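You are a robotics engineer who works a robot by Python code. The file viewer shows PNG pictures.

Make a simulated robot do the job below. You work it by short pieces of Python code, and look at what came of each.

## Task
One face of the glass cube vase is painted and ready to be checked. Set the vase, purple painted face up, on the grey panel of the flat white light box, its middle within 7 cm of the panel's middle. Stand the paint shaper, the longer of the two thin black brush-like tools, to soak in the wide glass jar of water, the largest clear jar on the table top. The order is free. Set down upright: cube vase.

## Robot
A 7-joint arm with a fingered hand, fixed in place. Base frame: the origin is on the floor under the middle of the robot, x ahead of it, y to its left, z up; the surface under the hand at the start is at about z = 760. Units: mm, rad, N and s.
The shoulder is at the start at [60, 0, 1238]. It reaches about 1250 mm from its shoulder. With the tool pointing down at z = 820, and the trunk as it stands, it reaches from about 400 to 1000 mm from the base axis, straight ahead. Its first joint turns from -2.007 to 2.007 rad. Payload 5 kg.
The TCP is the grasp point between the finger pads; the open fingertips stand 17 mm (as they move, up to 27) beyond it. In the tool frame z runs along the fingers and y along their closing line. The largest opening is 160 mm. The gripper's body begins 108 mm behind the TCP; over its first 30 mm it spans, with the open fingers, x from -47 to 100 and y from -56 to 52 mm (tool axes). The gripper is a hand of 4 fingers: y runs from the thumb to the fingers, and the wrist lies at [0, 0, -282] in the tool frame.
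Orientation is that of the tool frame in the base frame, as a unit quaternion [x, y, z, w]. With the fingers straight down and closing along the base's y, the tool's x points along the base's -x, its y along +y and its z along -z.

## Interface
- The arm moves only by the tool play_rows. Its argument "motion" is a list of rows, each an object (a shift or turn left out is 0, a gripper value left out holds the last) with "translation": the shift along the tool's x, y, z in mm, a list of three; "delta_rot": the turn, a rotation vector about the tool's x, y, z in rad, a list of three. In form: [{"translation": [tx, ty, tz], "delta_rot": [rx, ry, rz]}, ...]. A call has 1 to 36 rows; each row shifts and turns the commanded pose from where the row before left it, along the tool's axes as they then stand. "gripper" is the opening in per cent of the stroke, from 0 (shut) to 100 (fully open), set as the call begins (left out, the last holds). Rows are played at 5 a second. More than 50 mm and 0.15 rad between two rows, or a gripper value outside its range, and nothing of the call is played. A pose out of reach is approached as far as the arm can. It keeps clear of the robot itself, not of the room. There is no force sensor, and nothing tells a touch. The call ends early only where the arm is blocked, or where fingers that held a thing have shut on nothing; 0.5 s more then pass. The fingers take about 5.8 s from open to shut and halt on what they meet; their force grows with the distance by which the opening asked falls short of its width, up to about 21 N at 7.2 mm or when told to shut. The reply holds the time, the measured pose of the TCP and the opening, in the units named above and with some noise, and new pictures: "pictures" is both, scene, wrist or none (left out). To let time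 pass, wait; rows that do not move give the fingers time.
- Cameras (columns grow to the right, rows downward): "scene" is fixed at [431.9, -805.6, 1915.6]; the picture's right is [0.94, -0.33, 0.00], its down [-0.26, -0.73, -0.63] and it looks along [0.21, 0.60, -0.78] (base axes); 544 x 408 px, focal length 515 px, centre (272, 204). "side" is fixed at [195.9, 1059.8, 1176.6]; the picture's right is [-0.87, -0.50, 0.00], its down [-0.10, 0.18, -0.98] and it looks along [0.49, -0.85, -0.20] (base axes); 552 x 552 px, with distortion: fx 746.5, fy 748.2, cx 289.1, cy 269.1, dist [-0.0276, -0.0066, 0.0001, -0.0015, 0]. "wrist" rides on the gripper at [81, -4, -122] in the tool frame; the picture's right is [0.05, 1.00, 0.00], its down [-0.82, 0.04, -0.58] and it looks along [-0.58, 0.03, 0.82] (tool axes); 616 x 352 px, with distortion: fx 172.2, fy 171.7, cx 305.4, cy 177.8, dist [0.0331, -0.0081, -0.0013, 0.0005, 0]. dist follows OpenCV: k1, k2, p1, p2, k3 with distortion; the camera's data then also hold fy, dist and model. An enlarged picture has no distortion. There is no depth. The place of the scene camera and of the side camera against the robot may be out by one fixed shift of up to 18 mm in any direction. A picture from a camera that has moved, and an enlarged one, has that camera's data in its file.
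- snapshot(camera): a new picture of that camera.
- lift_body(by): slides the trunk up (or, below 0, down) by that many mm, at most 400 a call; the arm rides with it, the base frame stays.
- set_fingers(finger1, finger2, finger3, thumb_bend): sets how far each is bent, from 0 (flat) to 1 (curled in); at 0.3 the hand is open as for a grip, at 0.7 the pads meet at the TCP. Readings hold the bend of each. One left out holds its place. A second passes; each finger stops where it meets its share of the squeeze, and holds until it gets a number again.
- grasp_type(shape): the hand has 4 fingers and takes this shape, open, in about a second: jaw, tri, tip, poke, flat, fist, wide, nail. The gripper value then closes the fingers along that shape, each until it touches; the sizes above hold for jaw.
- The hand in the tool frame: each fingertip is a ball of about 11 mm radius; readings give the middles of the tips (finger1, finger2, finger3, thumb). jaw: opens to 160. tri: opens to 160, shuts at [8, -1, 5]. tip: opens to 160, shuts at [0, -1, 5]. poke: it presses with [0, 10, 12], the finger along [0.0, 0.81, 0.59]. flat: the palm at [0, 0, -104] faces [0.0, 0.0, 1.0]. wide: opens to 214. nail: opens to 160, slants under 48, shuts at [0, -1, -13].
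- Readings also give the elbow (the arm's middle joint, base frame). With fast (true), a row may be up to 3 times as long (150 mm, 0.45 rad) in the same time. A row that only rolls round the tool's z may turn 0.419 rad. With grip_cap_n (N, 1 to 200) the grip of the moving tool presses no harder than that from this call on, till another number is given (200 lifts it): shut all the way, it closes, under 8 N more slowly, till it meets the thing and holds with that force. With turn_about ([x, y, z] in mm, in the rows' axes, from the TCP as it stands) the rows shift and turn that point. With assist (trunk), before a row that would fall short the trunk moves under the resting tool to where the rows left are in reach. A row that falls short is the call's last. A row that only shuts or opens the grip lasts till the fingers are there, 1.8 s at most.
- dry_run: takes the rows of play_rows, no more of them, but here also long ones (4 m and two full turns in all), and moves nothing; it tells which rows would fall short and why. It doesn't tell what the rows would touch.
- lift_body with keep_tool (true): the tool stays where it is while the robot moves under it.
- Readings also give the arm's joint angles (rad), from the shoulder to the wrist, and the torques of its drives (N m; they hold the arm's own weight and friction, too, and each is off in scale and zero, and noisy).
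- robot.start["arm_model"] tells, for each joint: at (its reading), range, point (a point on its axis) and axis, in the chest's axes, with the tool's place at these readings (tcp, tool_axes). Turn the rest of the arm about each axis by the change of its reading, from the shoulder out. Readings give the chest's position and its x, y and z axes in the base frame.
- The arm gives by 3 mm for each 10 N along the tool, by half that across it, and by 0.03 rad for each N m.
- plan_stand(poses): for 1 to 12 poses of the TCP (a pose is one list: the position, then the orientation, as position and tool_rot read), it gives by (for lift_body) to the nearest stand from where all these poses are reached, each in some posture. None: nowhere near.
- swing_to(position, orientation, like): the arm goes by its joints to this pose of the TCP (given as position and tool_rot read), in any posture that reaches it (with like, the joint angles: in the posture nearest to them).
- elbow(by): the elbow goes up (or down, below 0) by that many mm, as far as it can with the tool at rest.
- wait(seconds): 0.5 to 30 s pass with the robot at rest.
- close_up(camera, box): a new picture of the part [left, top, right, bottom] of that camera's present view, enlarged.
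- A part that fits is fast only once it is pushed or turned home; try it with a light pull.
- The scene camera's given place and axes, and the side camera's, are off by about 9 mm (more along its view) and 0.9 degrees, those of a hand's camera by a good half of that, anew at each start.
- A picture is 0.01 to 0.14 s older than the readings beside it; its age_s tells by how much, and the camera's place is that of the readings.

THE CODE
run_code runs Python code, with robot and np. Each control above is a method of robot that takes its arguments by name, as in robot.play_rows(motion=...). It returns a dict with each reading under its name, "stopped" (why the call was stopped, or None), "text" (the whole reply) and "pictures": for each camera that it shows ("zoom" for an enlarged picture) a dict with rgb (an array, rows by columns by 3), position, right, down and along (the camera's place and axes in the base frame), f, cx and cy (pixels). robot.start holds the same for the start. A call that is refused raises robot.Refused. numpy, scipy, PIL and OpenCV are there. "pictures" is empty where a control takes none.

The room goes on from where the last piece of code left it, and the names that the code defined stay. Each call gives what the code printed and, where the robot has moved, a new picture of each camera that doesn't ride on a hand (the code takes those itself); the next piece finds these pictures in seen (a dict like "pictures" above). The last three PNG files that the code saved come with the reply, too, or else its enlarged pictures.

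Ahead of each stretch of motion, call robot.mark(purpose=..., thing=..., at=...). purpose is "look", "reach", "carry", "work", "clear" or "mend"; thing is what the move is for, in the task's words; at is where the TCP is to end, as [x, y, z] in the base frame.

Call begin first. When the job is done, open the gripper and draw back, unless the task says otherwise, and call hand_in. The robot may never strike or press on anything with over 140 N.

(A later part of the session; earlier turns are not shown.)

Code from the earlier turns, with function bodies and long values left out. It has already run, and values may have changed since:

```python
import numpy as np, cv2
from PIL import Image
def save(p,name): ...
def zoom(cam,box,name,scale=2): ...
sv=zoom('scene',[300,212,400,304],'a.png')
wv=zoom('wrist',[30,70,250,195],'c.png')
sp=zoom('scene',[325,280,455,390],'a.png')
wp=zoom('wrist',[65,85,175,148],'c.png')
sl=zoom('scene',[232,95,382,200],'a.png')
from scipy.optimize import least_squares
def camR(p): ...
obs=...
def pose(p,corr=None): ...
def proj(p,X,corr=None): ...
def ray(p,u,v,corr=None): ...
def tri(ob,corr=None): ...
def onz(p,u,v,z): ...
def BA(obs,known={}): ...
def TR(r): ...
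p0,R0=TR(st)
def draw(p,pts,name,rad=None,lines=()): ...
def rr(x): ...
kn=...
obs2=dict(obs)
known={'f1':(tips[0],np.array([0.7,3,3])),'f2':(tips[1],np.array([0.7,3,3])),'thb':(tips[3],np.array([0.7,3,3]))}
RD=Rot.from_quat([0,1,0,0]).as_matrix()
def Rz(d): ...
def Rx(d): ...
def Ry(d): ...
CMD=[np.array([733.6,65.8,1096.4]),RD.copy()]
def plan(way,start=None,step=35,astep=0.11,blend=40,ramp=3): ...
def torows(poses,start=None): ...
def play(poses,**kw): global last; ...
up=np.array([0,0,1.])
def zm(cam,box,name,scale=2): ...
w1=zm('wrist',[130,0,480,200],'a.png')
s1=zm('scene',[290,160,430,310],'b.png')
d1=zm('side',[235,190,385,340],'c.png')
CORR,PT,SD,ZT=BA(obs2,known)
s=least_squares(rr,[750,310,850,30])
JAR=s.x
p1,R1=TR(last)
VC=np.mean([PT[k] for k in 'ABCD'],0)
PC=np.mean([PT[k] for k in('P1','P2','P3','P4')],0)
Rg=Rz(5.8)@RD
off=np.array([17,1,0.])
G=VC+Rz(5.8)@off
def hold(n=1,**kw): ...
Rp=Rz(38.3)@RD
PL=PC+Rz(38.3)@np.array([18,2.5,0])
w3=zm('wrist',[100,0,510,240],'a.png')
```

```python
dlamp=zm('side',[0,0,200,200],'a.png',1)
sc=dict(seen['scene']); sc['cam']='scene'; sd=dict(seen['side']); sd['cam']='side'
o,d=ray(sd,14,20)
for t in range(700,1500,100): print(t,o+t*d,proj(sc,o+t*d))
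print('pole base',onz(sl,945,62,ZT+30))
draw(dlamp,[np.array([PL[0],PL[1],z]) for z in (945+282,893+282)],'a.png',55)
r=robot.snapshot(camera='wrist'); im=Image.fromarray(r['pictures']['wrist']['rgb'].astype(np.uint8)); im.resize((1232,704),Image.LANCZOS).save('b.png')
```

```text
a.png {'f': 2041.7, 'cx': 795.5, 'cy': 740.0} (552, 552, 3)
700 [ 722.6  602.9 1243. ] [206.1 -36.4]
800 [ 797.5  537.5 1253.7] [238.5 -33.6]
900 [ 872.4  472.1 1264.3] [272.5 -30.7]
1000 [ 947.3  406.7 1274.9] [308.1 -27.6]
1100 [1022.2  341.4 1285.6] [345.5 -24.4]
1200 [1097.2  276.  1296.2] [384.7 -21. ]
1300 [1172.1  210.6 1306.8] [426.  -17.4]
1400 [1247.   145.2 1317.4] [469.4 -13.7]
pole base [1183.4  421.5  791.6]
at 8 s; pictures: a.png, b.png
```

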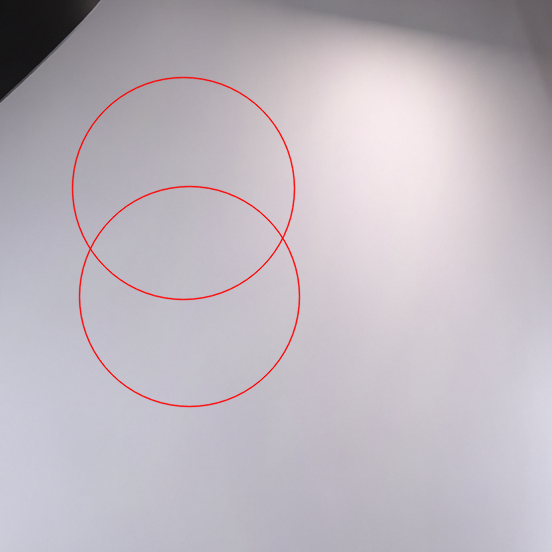

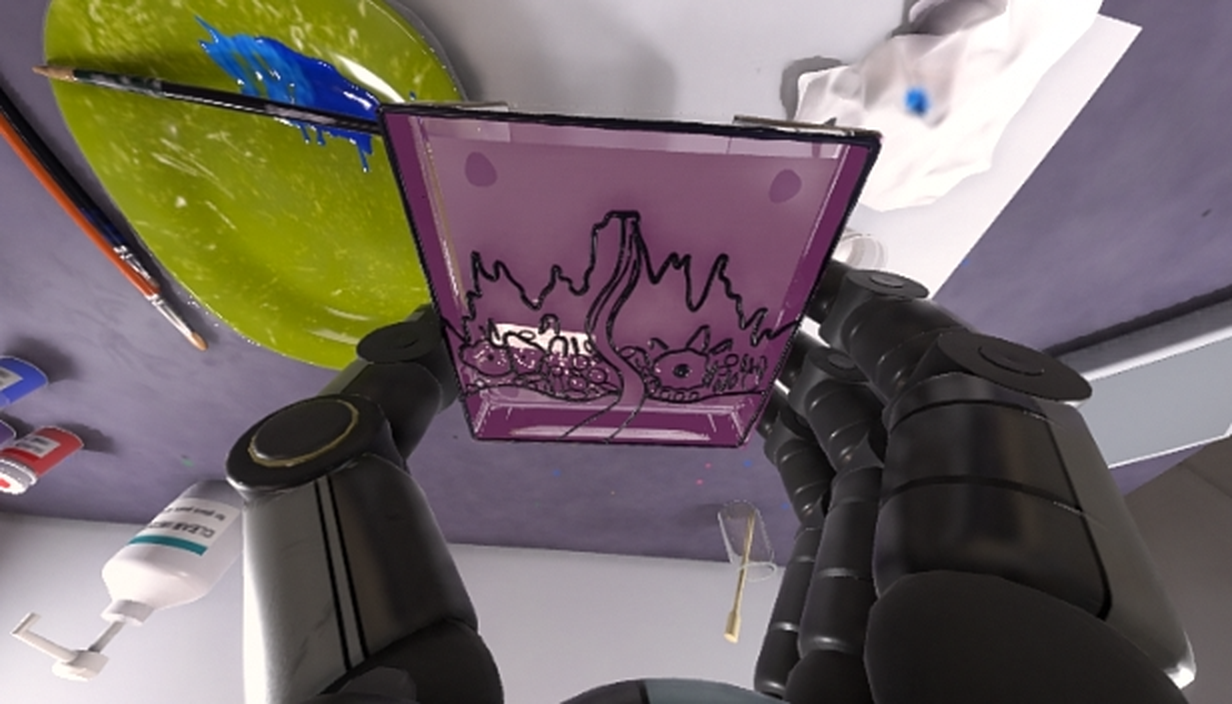

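```python
ps=plan([(np.array([871,-174,957.]),Rg),(np.array([PL[0],PL[1],934.]),Rp),(np.array([PL[0],PL[1],905.]),Rp)],step=34,blend=30,ramp=4); print(len(ps))
r=play(ps)
d4=zm('side',[10,270,180,440],'a.png')
s4=zm('scene',[265,80,385,185],'b.png')
w4=zm('wrist',[100,0,510,240],'c.png')
```

```text
22
t: 13.4
position: [972.6, 303.4, 904.8]
tool_rot: [-0.328, 0.945, 0.001, 0.0]
finger_gap: 115.5
shape: jaw
bend: [0.42, 0.41, 0.41, 0.41]
fingertips: [[29.7, 67.0, 5.5], [0.4, 67.5, 5.8], [-30.3, 68.6, 6.2], [-0.3, -74.2, 3.2]]
joint angles: [-0.278, 1.487, 0.314, 0.298, -0.319, 1.368, -1.871]
joint torques: [0.8, -71.18, 3.61, -17.54, 0.38, -0.08, 0.21]
elbow: [539.0, 147.9, 1238.8]
joints allow a turn about the tool's z of: [4.887, -1.047]
trunk travel left (down, up): [-593.0, 397.0]
chest position: [0.4, 0.6, 1238.2]
chest axes: [[1.0, 0.0, -0.0009], [0.0, 1.0, -0.0004], [0.0009, 0.0004, 1.0]]
stopped None err [-0.1  0.  -0.2] [ 0.1  0.  -0. ]
a.png {'f': 4818.6, 'cx': 1808.5, 'cy': -3.3} (1104, 1104, 3)
b.png {'f': 4000.4, 'cx': 132.7, 'cy': 964.1} (816, 1088, 3)
c.png {'f': 516.0, 'cx': 618.5, 'cy': 519.5} (706, 1232, 3)
at 13 s; pictures: scene, side, a.png, b.png, c.png
```

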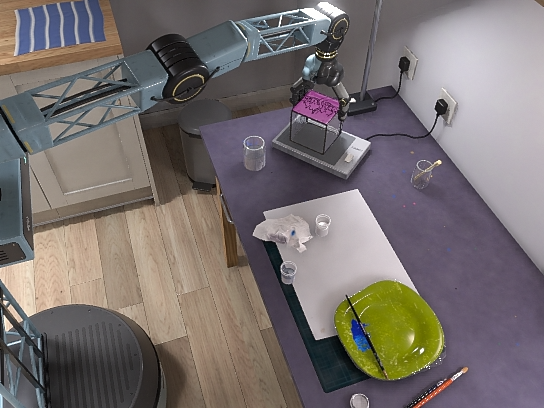

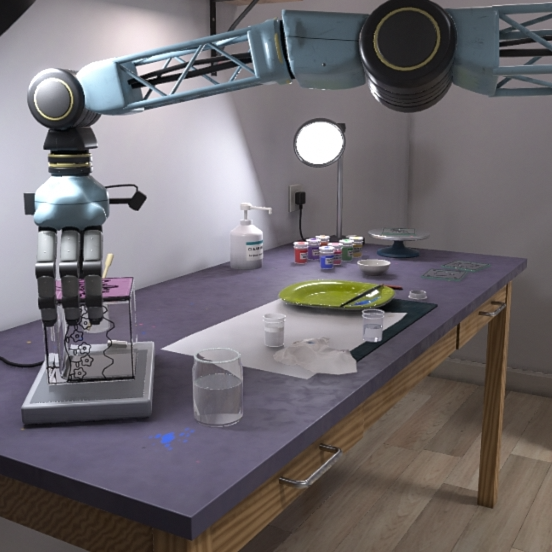

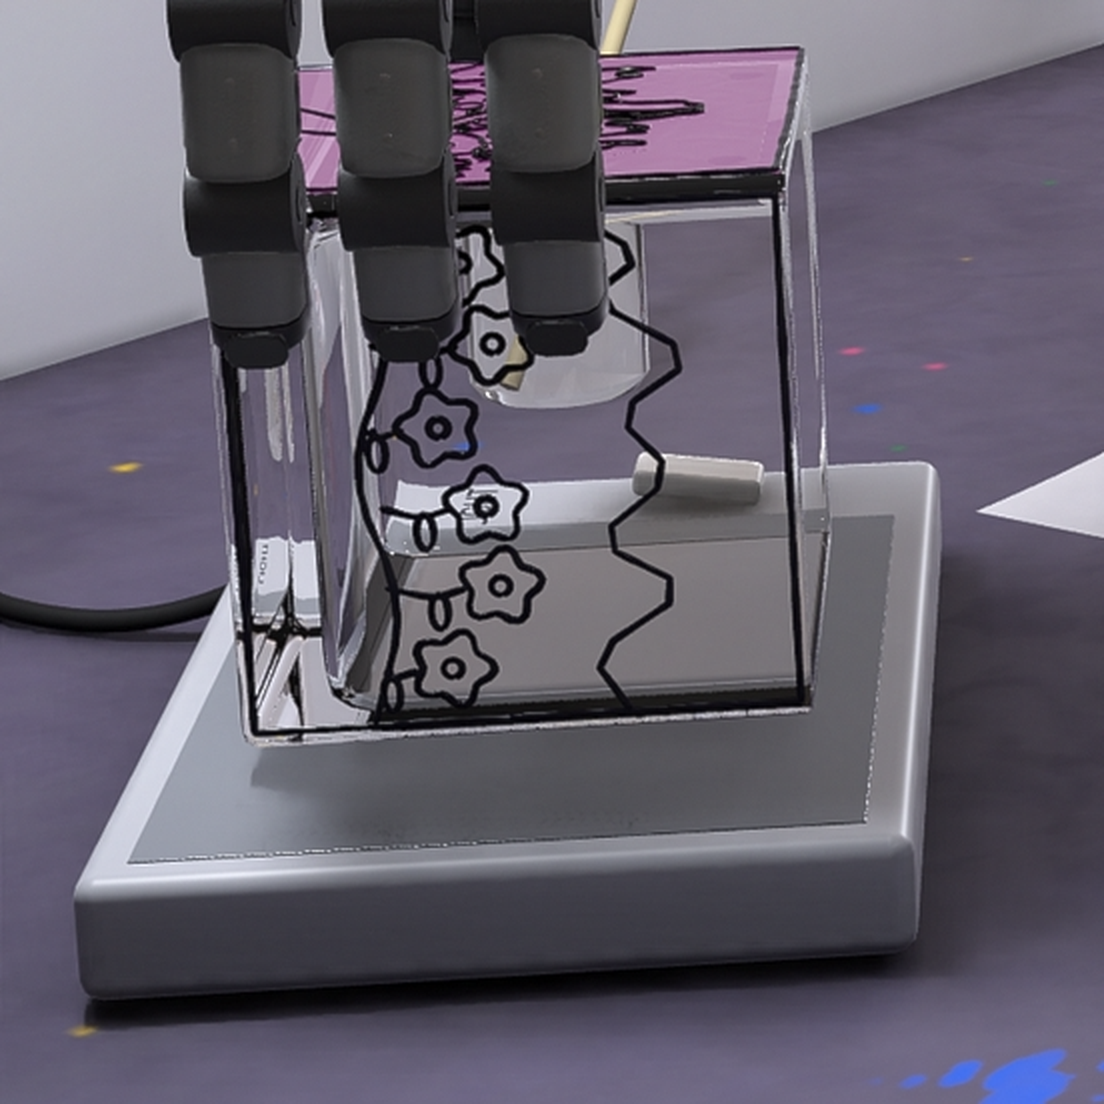

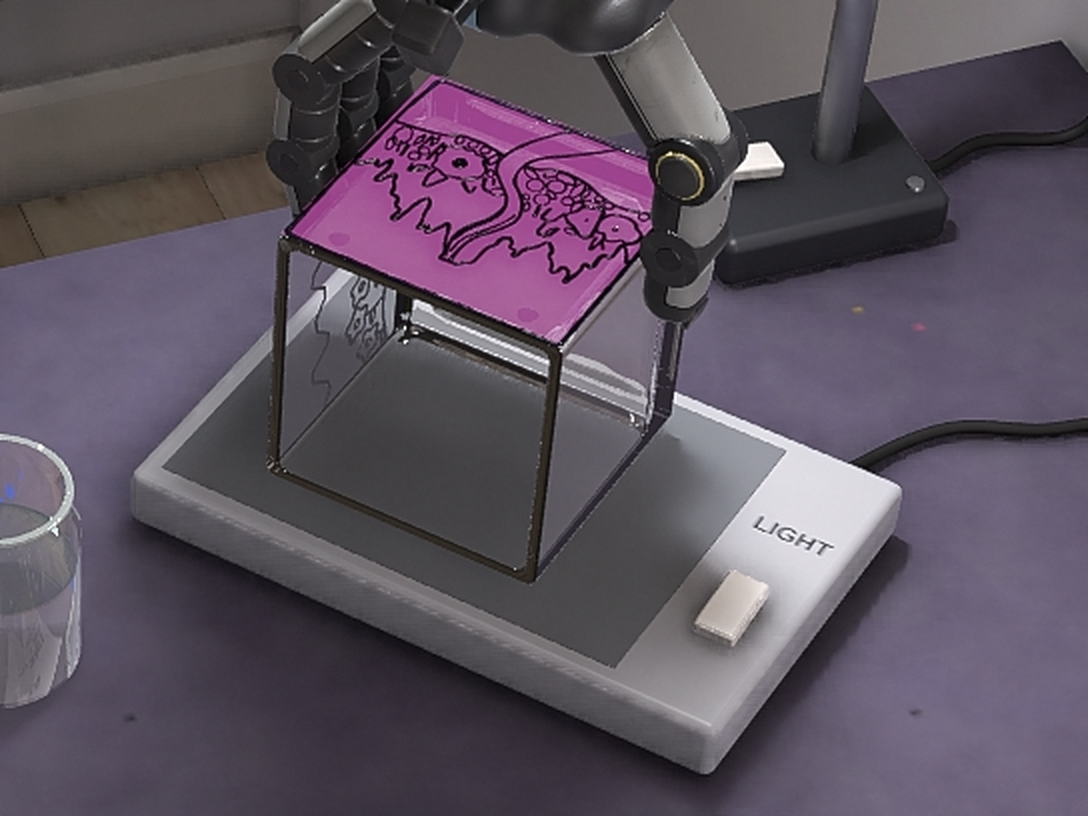

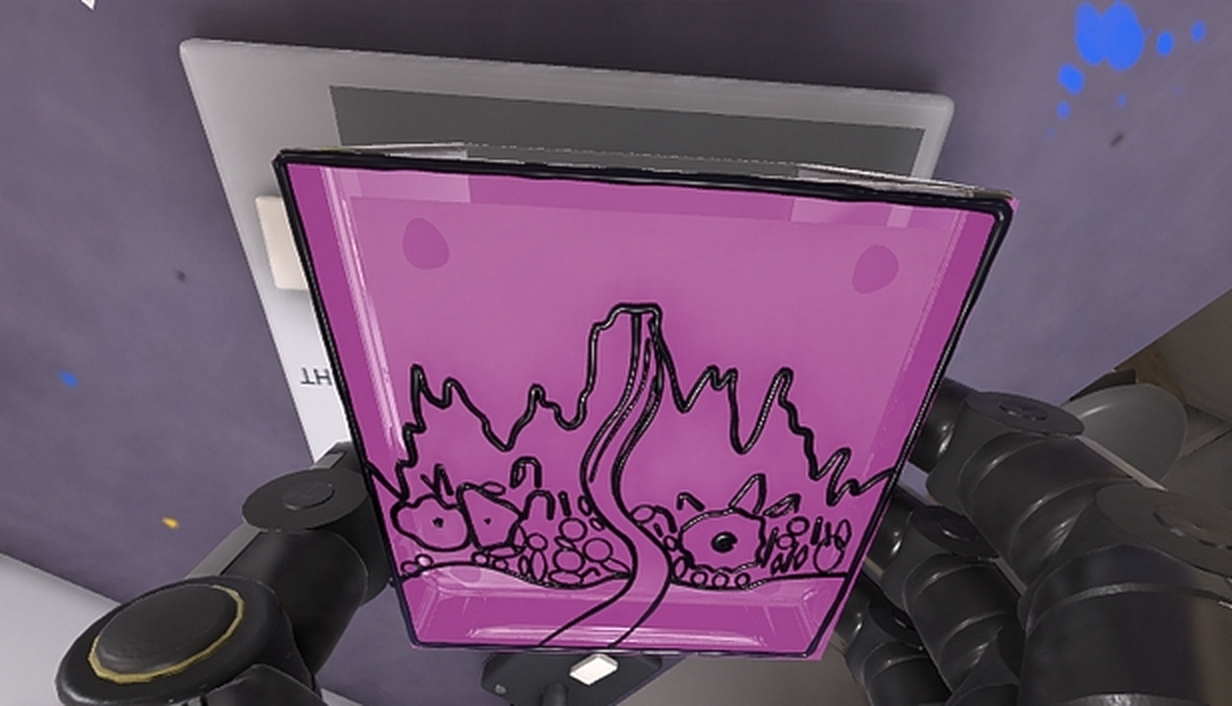

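```python
print('Ab',*tri([(d4,812,713),(s4,267,472),(w4,801,165)]))
print('Bb',*tri([(d4,829,530),(s4,535,584),(w4,466,144)]))
print('A',*tri([(d4,788,174),(s4,281,237)]))
print('B',*tri([(d4,806,46),(s4,561,348)]))
print('P4',*tri([(d4,864,823),(s4,162,467),(w4,925,128)]))
print('P1',*tri([(d4,894,515),(s4,614,668),(w4,329,86)]))
print(robot.dry_run(motion=torows([(np.array([PL[0],PL[1],892]),Rp)]))['text'])
```

```text
Ab [873.3 299.6 800.1] [0.5, 0.6, 0.8]
Bb [949.3 205.5 802.1] [0.6, 1.2, 1.5]
A [874.5 300.4 920.9] [0.1, 0.1]
B [950.5 206.8 922.4] [0.0, 0.0]
P4 [836.6 325.6 791.2] [0.9, 0.5, 1.1]
P1 [966.8 160.8 791.8] [1.0, 0.8, 1.2]
every row is in reach
fingertips at the last pose, as now bent (base frame): [[907.0, 338.0, 887.0], [930.0, 357.0, 887.0], [954.0, 376.0, 887.0], [1018.0, 246.0, 889.0]]
at 13 s; pictures: scene, side
```

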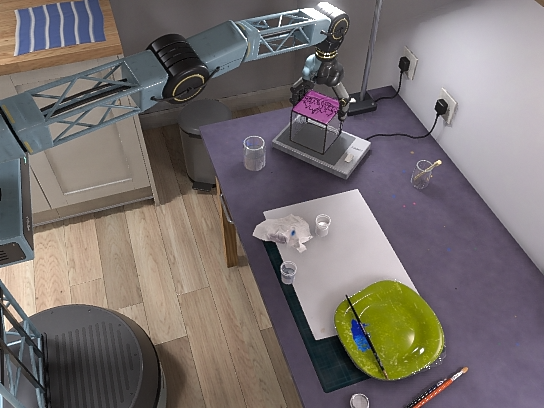

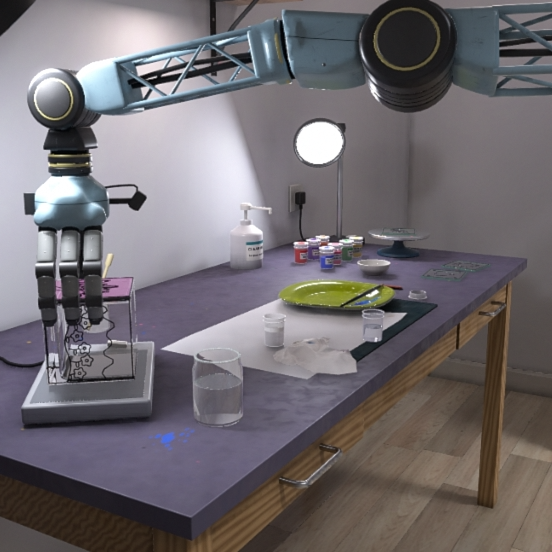

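```python
r=play([(np.array([PL[0],PL[1],z]),Rp) for z in (901.5,898,895.5,893.5,892.3)])
d5=zm('side',[10,270,180,440],'a.png')
```

```text
t: 14.7
position: [971.8, 303.5, 896.7]
tool_rot: [-0.328, 0.945, 0.002, 0.001]
finger_gap: 115.5
shape: jaw
bend: [0.42, 0.41, 0.41, 0.41]
fingertips: [[29.7, 67.0, 5.5], [0.4, 67.5, 5.8], [-30.3, 68.6, 6.2], [-0.3, -74.2, 3.2]]
joint angles: [-0.274, 1.492, 0.316, 0.307, -0.318, 1.353, -1.871]
joint torques: [1.58, -64.64, 2.05, -14.95, -0.03, 0.31, 0.24]
elbow: [538.9, 149.3, 1238.0]
joints allow a turn about the tool's z of: [4.887, -1.047]
trunk travel left (down, up): [-593.0, 397.0]
chest position: [0.0, 0.6, 1238.3]
chest axes: [[1.0, 0.0001, -0.0006], [-0.0001, 1.0, -0.0004], [0.0006, 0.0004, 1.0]]
stopped None err [-0.9  0.1  4.4] [ 0.3 -0.  -0. ]
a.png {'f': 4818.6, 'cx': 1808.5, 'cy': -3.3} (1104, 1104, 3)
at 15 s; pictures: scene, side, a.png
```

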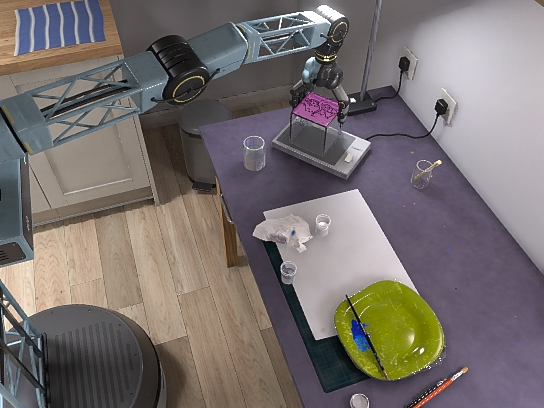

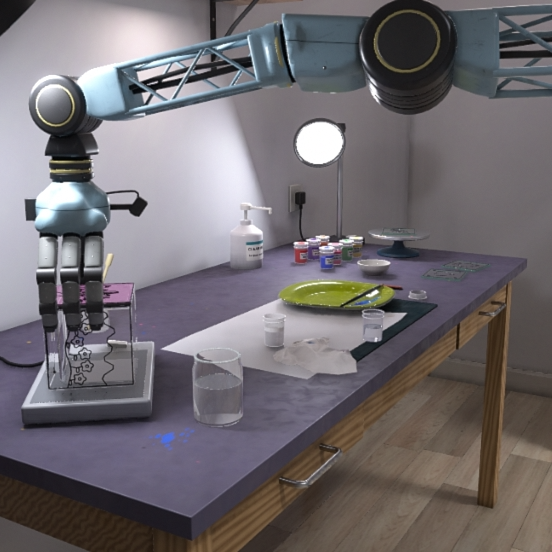

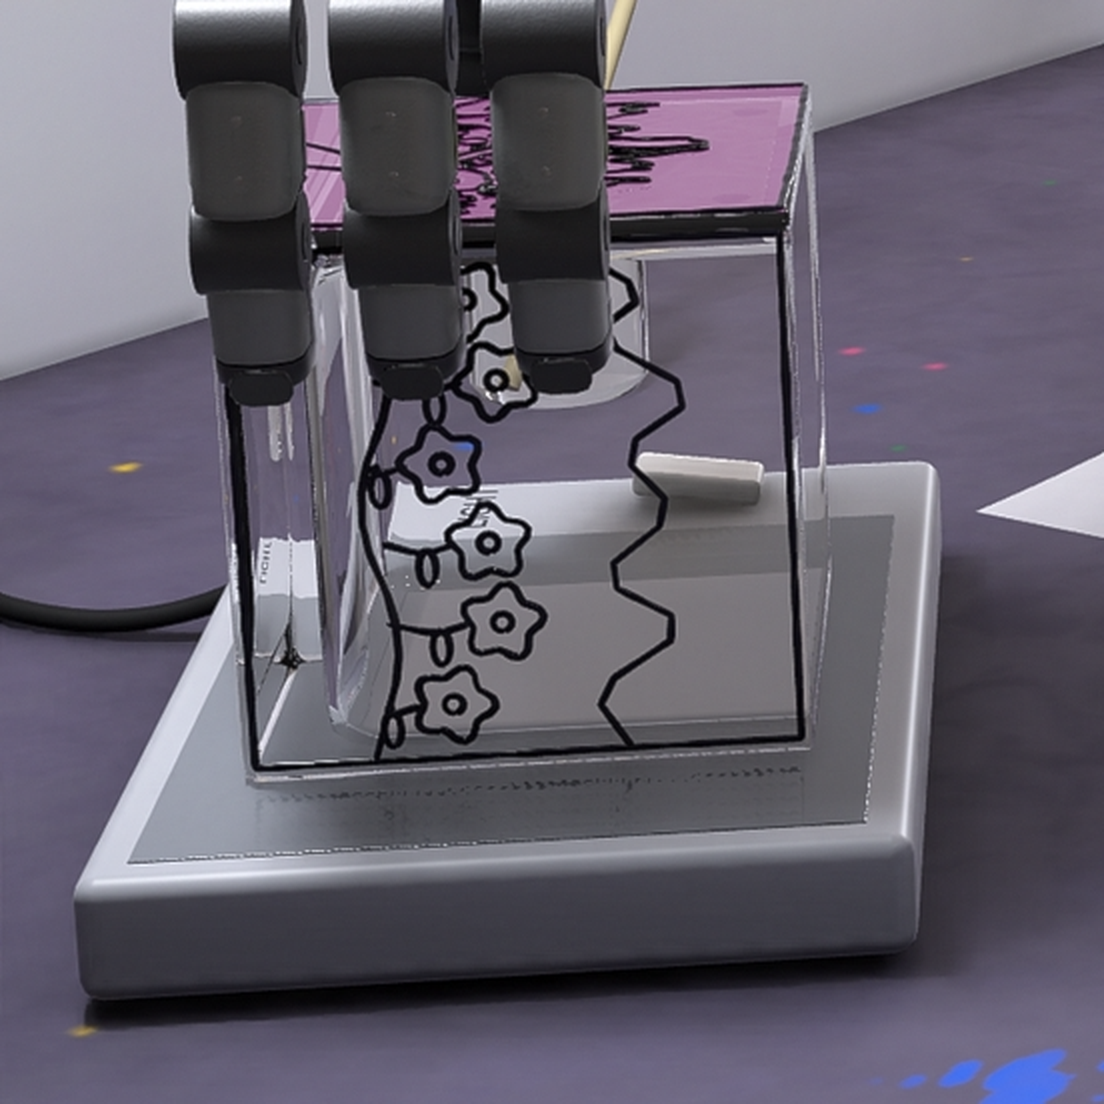

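```python
U=np.array([PL[0]-1,PL[1],952.])
robot.mark(purpose='clear',thing='glass cube vase',at=U.tolist())
r=hold(1,gripper=92)
if r['finger_gap']>138:
    r=play(plan([(U,Rp)],step=30,ramp=2))
d6=zm('side',[10,230,220,440],'a.png')
s6=zm('scene',[325,280,455,390],'b.png')
```

```text
t: 16.8
position: [971.8, 304.1, 893.1]
tool_rot: [-0.328, 0.945, 0.0, 0.001]
finger_gap: 146.9
shape: jaw
bend: [0.33, 0.33, 0.33, 0.33]
fingertips: [[29.9, 84.0, 6.6], [-0.2, 84.3, 6.6], [-30.3, 84.7, 6.2], [0.2, -87.3, 3.6]]
joint angles: [-0.279, 1.506, 0.312, 0.284, -0.319, 1.361, -1.873]
joint torques: [0.41, -59.82, 2.1, -13.12, 0.4, 0.02, 0.15]
elbow: [533.7, 153.0, 1229.6]
joints allow a turn about the tool's z of: [4.887, -1.047]
trunk travel left (down, up): [-593.0, 397.0]
chest position: [0.1, 0.6, 1237.9]
chest axes: [[1.0, 0.0, -0.0002], [0.0, 1.0, -0.0002], [0.0002, 0.0002, 1.0]]
stopped None err [-0.9  0.7  0.8] [ 0.  -0.1 -0. ]
t: 18.3
position: [970.2, 305.0, 951.6]
tool_rot: [-0.328, 0.945, 0.0, 0.001]
finger_gap: 146.9
shape: jaw
bend: [0.33, 0.33, 0.33, 0.33]
fingertips: [[29.9, 84.0, 6.6], [-0.2, 84.3, 6.6], [-30.3, 84.7, 6.2], [0.2, -87.3, 3.6]]
joint angles: [-0.267, 1.407, 0.312, 0.37, -0.314, 1.379, -1.861]
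joint torques: [0.65, -58.82, 3.2, -12.72, 0.4, 0.02, 0.22]
elbow: [537.2, 144.8, 1281.5]
joints allow a turn about the tool's z of: [4.887, -1.047]
trunk travel left (down, up): [-593.0, 397.0]
chest position: [0.1, 0.6, 1237.9]
chest axes: [[1.0, 0.0, -0.0002], [0.0, 1.0, -0.0002], [0.0002, 0.0002, 1.0]]
stopped None err [-1.5  1.6 -0.4] [ 0.  -0.1 -0. ]
a.png {'f': 3905.0, 'cx': 1465.9, 'cy': 206.7} (1104, 1104, 3)
b.png {'f': 3818.6, 'cx': -330.9, 'cy': -563.3} (816, 1088, 3)
at 18 s; pictures: scene, side, a.png, b.png
```

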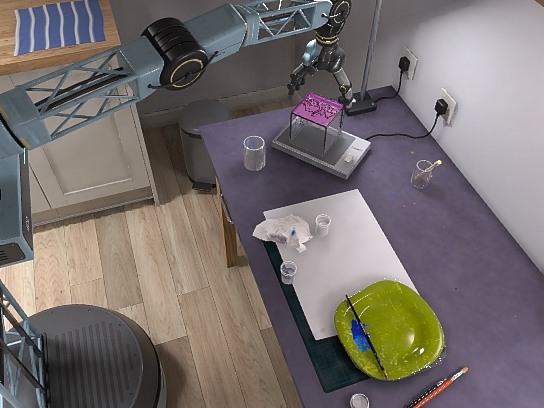

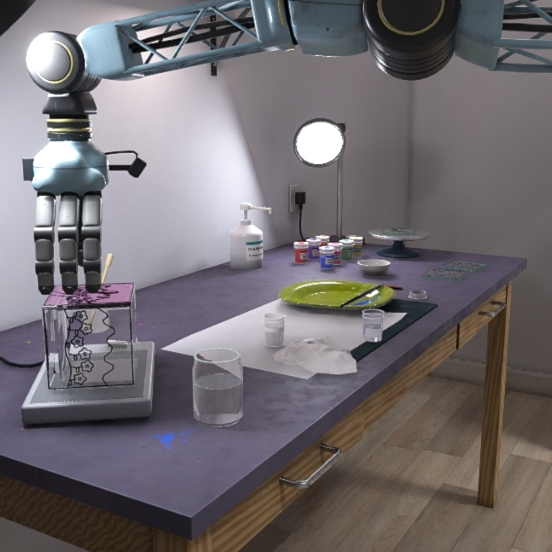

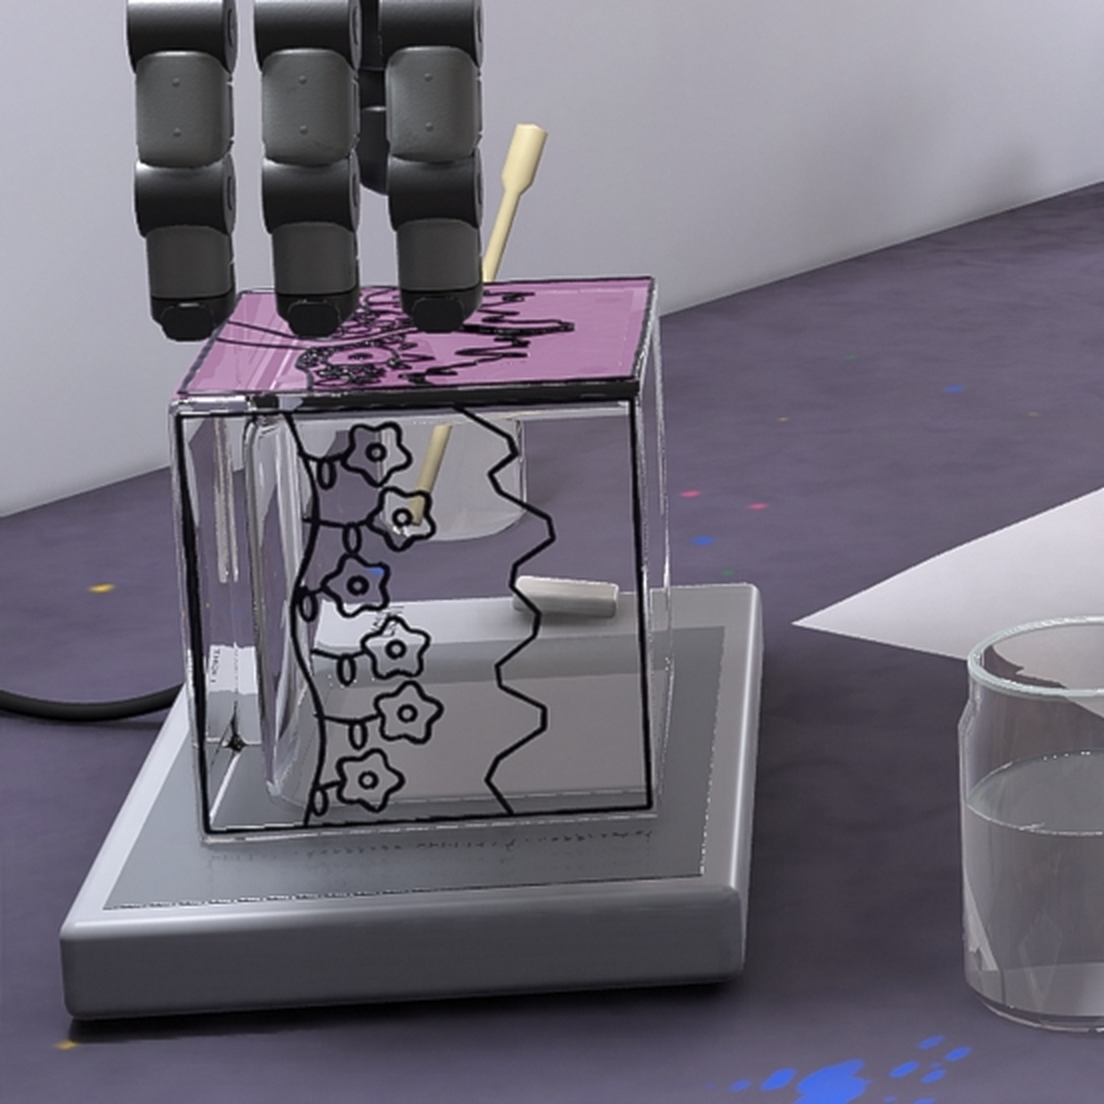

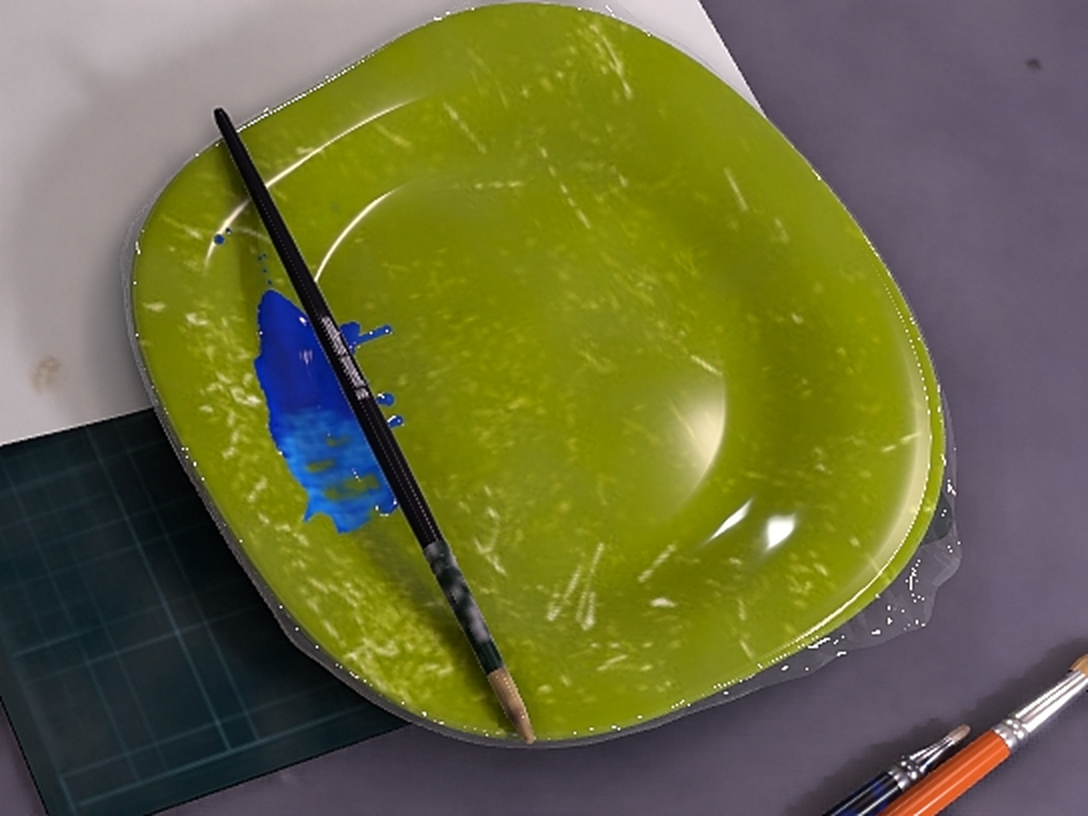

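```python
from scipy.ndimage import gaussian_filter, map_coordinates
def ortho(p,xs,ys,Z):
    X,Y=np.meshgrid(xs,ys); P=np.stack([X,Y,Z+0*X],-1); uv=proj(p,P)
    return cv2.remap(np.asarray(p['rgb']).astype(np.float32),uv[...,0].astype(np.float32),uv[...,1].astype(np.float32),cv2.INTER_LINEAR)
def sweep(views,xs,ys,zs,sig=7):
    S=[]
    for z in zs:
        ims=[]
        for v in views:
            im=gaussian_filter(ortho(v,xs,ys,z),(1,1,0)); im=im-gaussian_filter(im,(4,4,0)); im=im/np.sqrt(gaussian_filter((im**2).sum(-1),4)+4)[...,None]; ims.append(im)
        s=0;n=0
        for i in range(len(ims)):
            for j in range(i): s=s+gaussian_filter((ims[i]*ims[j]).sum(-1),sig); n+=1
        S.append(s/n)
    S=np.array(S); return zs[S.argmax(0)],S.max(0)
xs=np.arange(770,880,0.5); ys=np.arange(-420,-270,0.5); zs=np.arange(764,797,0.5)
Z,Cf=sweep([s6,wp,w1,w3],xs,ys,zs)
cols=np.arange(780,870,6); print('     ',cols)
for y in range(-400,-279,10):
    print(y,' '.join(('%3.0f'%Z[int((y+420)*2),int((x-770)*2)] if Cf[int((y+420)*2),int((x-770)*2)]>0.2 else '  .') for x in cols))
dj=zm('side',[170,340,265,435],'a.png')
sj=zm('scene',[215,120,300,185],'b.png')
```

```text
[780 786 792 798 804 810 816 822 828 834 840 846 852 858 864]
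-400   .   .   . 780 778 776 796   .   .   . 772 772 772 772 772
-390   . 784 783 780 777 774 791   .   .   . 772 772 772 772 772
-380 786 785 782 778 776 774 790 768   .   .   .   . 772 772 772
-370   . 786 782 778   . 774 795 768   . 772 772 772 772 772 772
-360 786 784 782 778 796 796 795 771   . 772 772   .   .   .   .
-350   . 784 782 781 775 793 794 794 794 773   .   .   .   .   .
-340 786   . 782 780 778 793 795 796 774 772 772   .   .   .   .
-330 786 796 770 766 778   . 790   .   . 772   .   .   .   .   .
-320 786   .   . 788 768   . 792   .   .   .   .   .   .   .   .
-310   .   .   . 788 786   . 788 790   .   .   .   .   .   .   .
-300   . 787 787 787 786   . 791   .   .   .   .   .   .   .   .
-290 784 788 787 786   .   .   .   .   .   .   .   .   .   .   .
-280 784 786 786   .   .   .   .   .   .   .   .   .   .   .   .
a.png {'f': 8665.0, 'cx': 1383.5, 'cy': -819.9} (1104, 1104, 3)
b.png {'f': 6462.2, 'cx': 726.5, 'cy': 1055.1} (816, 1088, 3)
at 18 s; pictures: a.png, b.png
```

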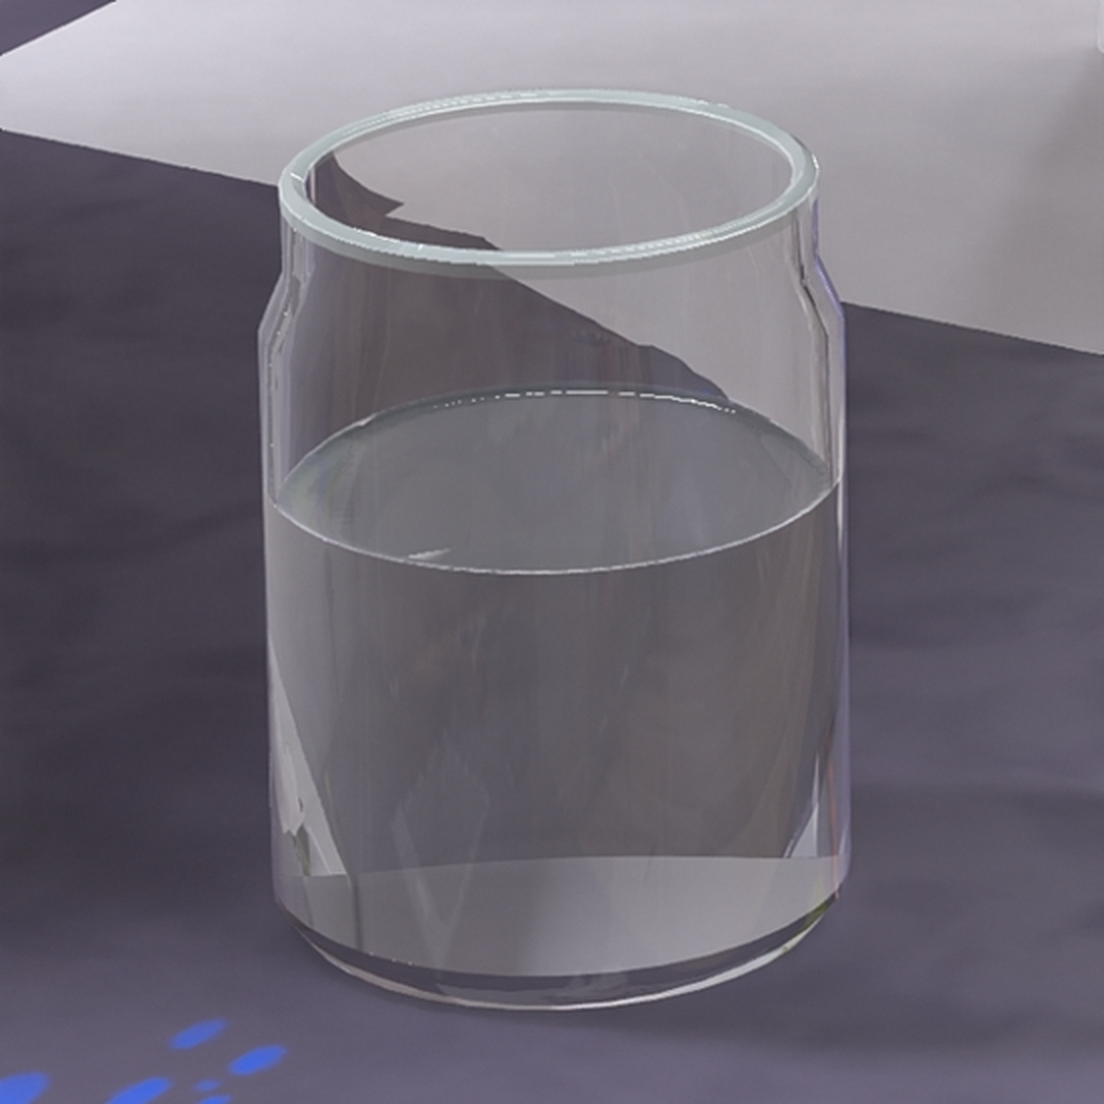

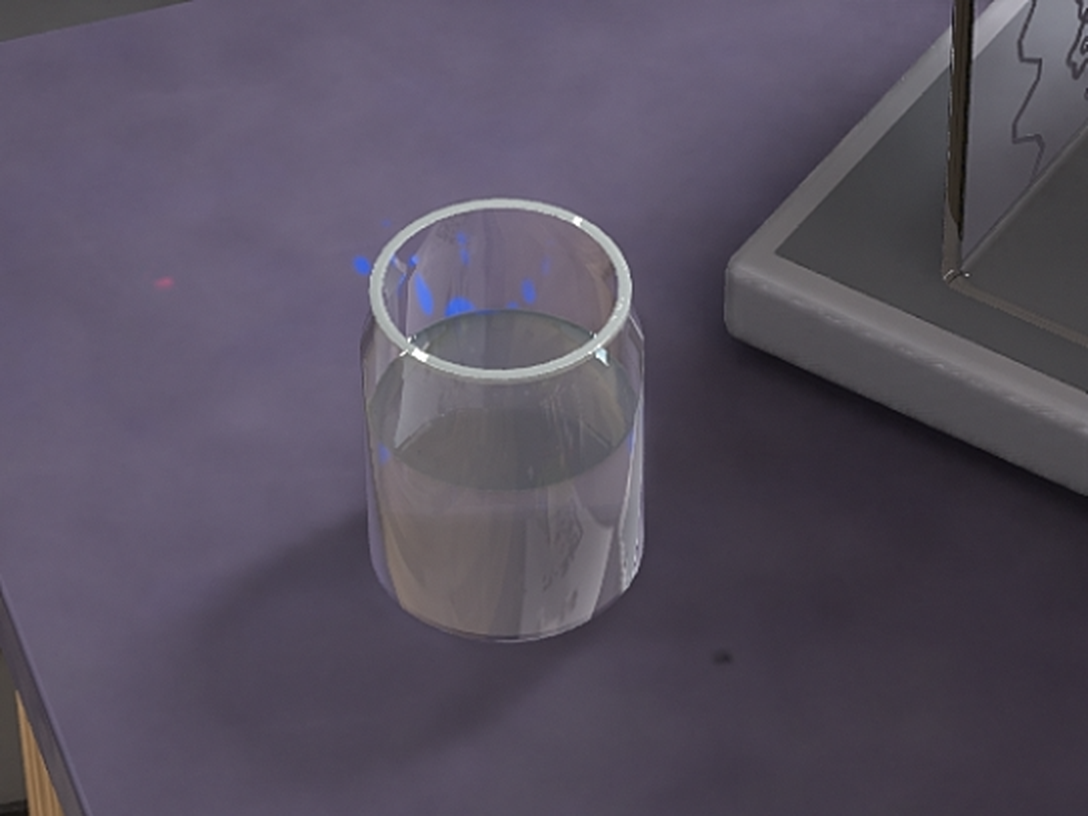

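```python
for uv in [(316,280),(345,228),(390,193),(725,400),(700,480)]: print('well edge',onz(s6,*uv,772))
for uv in [(210,250),(270,186),(330,140),(400,105)]: print('shoulder',onz(s6,*uv,784))
Rs=Ry(4)@Rz(-90.3)@RD; print(Rs)
GS=np.array([820.3,-341,796.])
Rj=Rx(65)@Rz(-90)@RD
J=np.array([JAR[0],JAR[1]-25,770])+142*Rj[:,0]-5*Rj[:,2]; print(J)
r=robot.dry_run(motion=torows([(np.array([900,140,958.]),Rz(12)@RD),(GS+90*up,Rs),(GS,Rs),(GS+80*up,Rs),(J+120*Rj[:,0],Rj),(J,Rj),(J-80*Rj[:,2],Rj)]));print(r['text'])
```

```text
well edge [ 830.4 -315.3  772. ]
well edge [ 847.6 -301.1  772. ]
well edge [ 867.5 -294.1  772. ]
well edge [ 937.1 -396.2  772. ]
well edge [ 916.1 -417.9  772. ]
shoulder [ 797.9 -299.6  784. ]
shoulder [ 826.3 -284.4  784. ]
shoulder [ 852.5 -275.1  784. ]
shoulder [ 880.5 -270.5  784. ]
[[ 0.   1.  -0.1]
 [ 1.  -0.   0. ]
 [-0.  -0.1 -1. ]]
[749.6 304.8 900.8]
every row is in reach
fingertips at the last pose, as now bent (base frame): [[833.0, 251.0, 960.0], [833.0, 238.0, 933.0], [833.0, 225.0, 906.0], [662.0, 236.0, 934.0]]
at 18 s; pictures: scene, side
```

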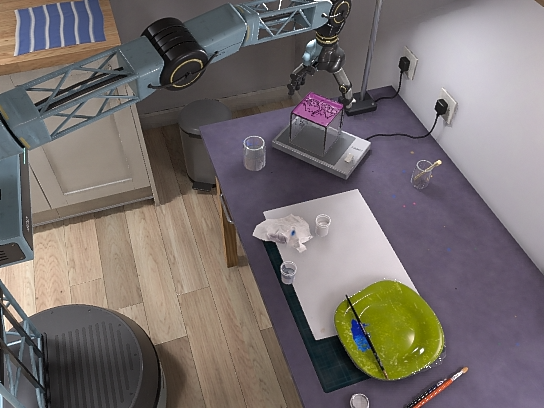

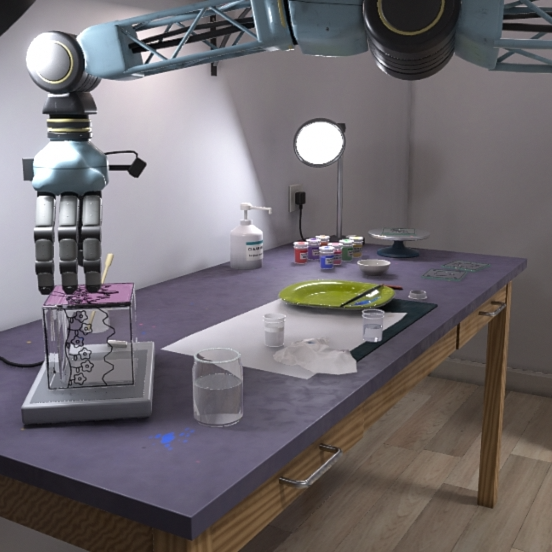

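```python
Rs=Ry(6)@Rz(-90.3)@RD
robot.mark(purpose='reach',thing='paint shaper',at=GS.tolist())
ps=plan([(np.array([915,110,956.]),Rz(2)@RD),(GS+95*up,Rs),(GS+35*up,Rs)],step=42,astep=0.135,blend=50); print(len(ps))
r=play(ps,gripper=12)
w7=zm('wrist',[200,40,420,260],'a.png')
s7=zm('scene',[325,270,455,390],'b.png')
d7=zm('side',[315,235,415,335],'c.png')
```

```text
22
t: 23.1
position: [821.7, -340.1, 833.2]
tool_rot: [0.708, 0.705, -0.038, -0.036]
finger_gap: 19.4
shape: jaw
bend: [0.65, 0.65, 0.65, 0.65]
fingertips: [[30.4, 19.6, 6.8], [0.1, 20.0, 7.0], [-30.1, 20.1, 6.0], [-0.1, -21.7, 3.8]]
joint angles: [0.339, 1.206, -0.136, 1.073, 0.106, 0.965, -0.454]
joint torques: [0.94, -54.98, -0.92, -10.14, 0.19, 0.12, 0.16]
elbow: [511.7, -164.8, 1377.8]
joints allow a turn about the tool's z of: [3.84, -2.967]
trunk travel left (down, up): [-593.0, 397.0]
chest position: [0.1, 0.3, 1237.9]
chest axes: [[1.0, -0.0001, -0.0002], [0.0001, 1.0, 0.0], [0.0002, 0.0, 1.0]]
stopped None err [1.4 0.9 2.2] [-0.1 -0.   0.1]
a.png {'f': 558.8, 'cx': 602.1, 'cy': 440.1} (706, 1232, 3)
b.png {'f': 3500.4, 'cx': -257.9, 'cy': -448.3} (816, 1088, 3)
c.png {'f': 8222.4, 'cx': -285.3, 'cy': 377.1} (1104, 1104, 3)
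at 23 s; pictures: scene, side, a.png, b.png, c.png
```

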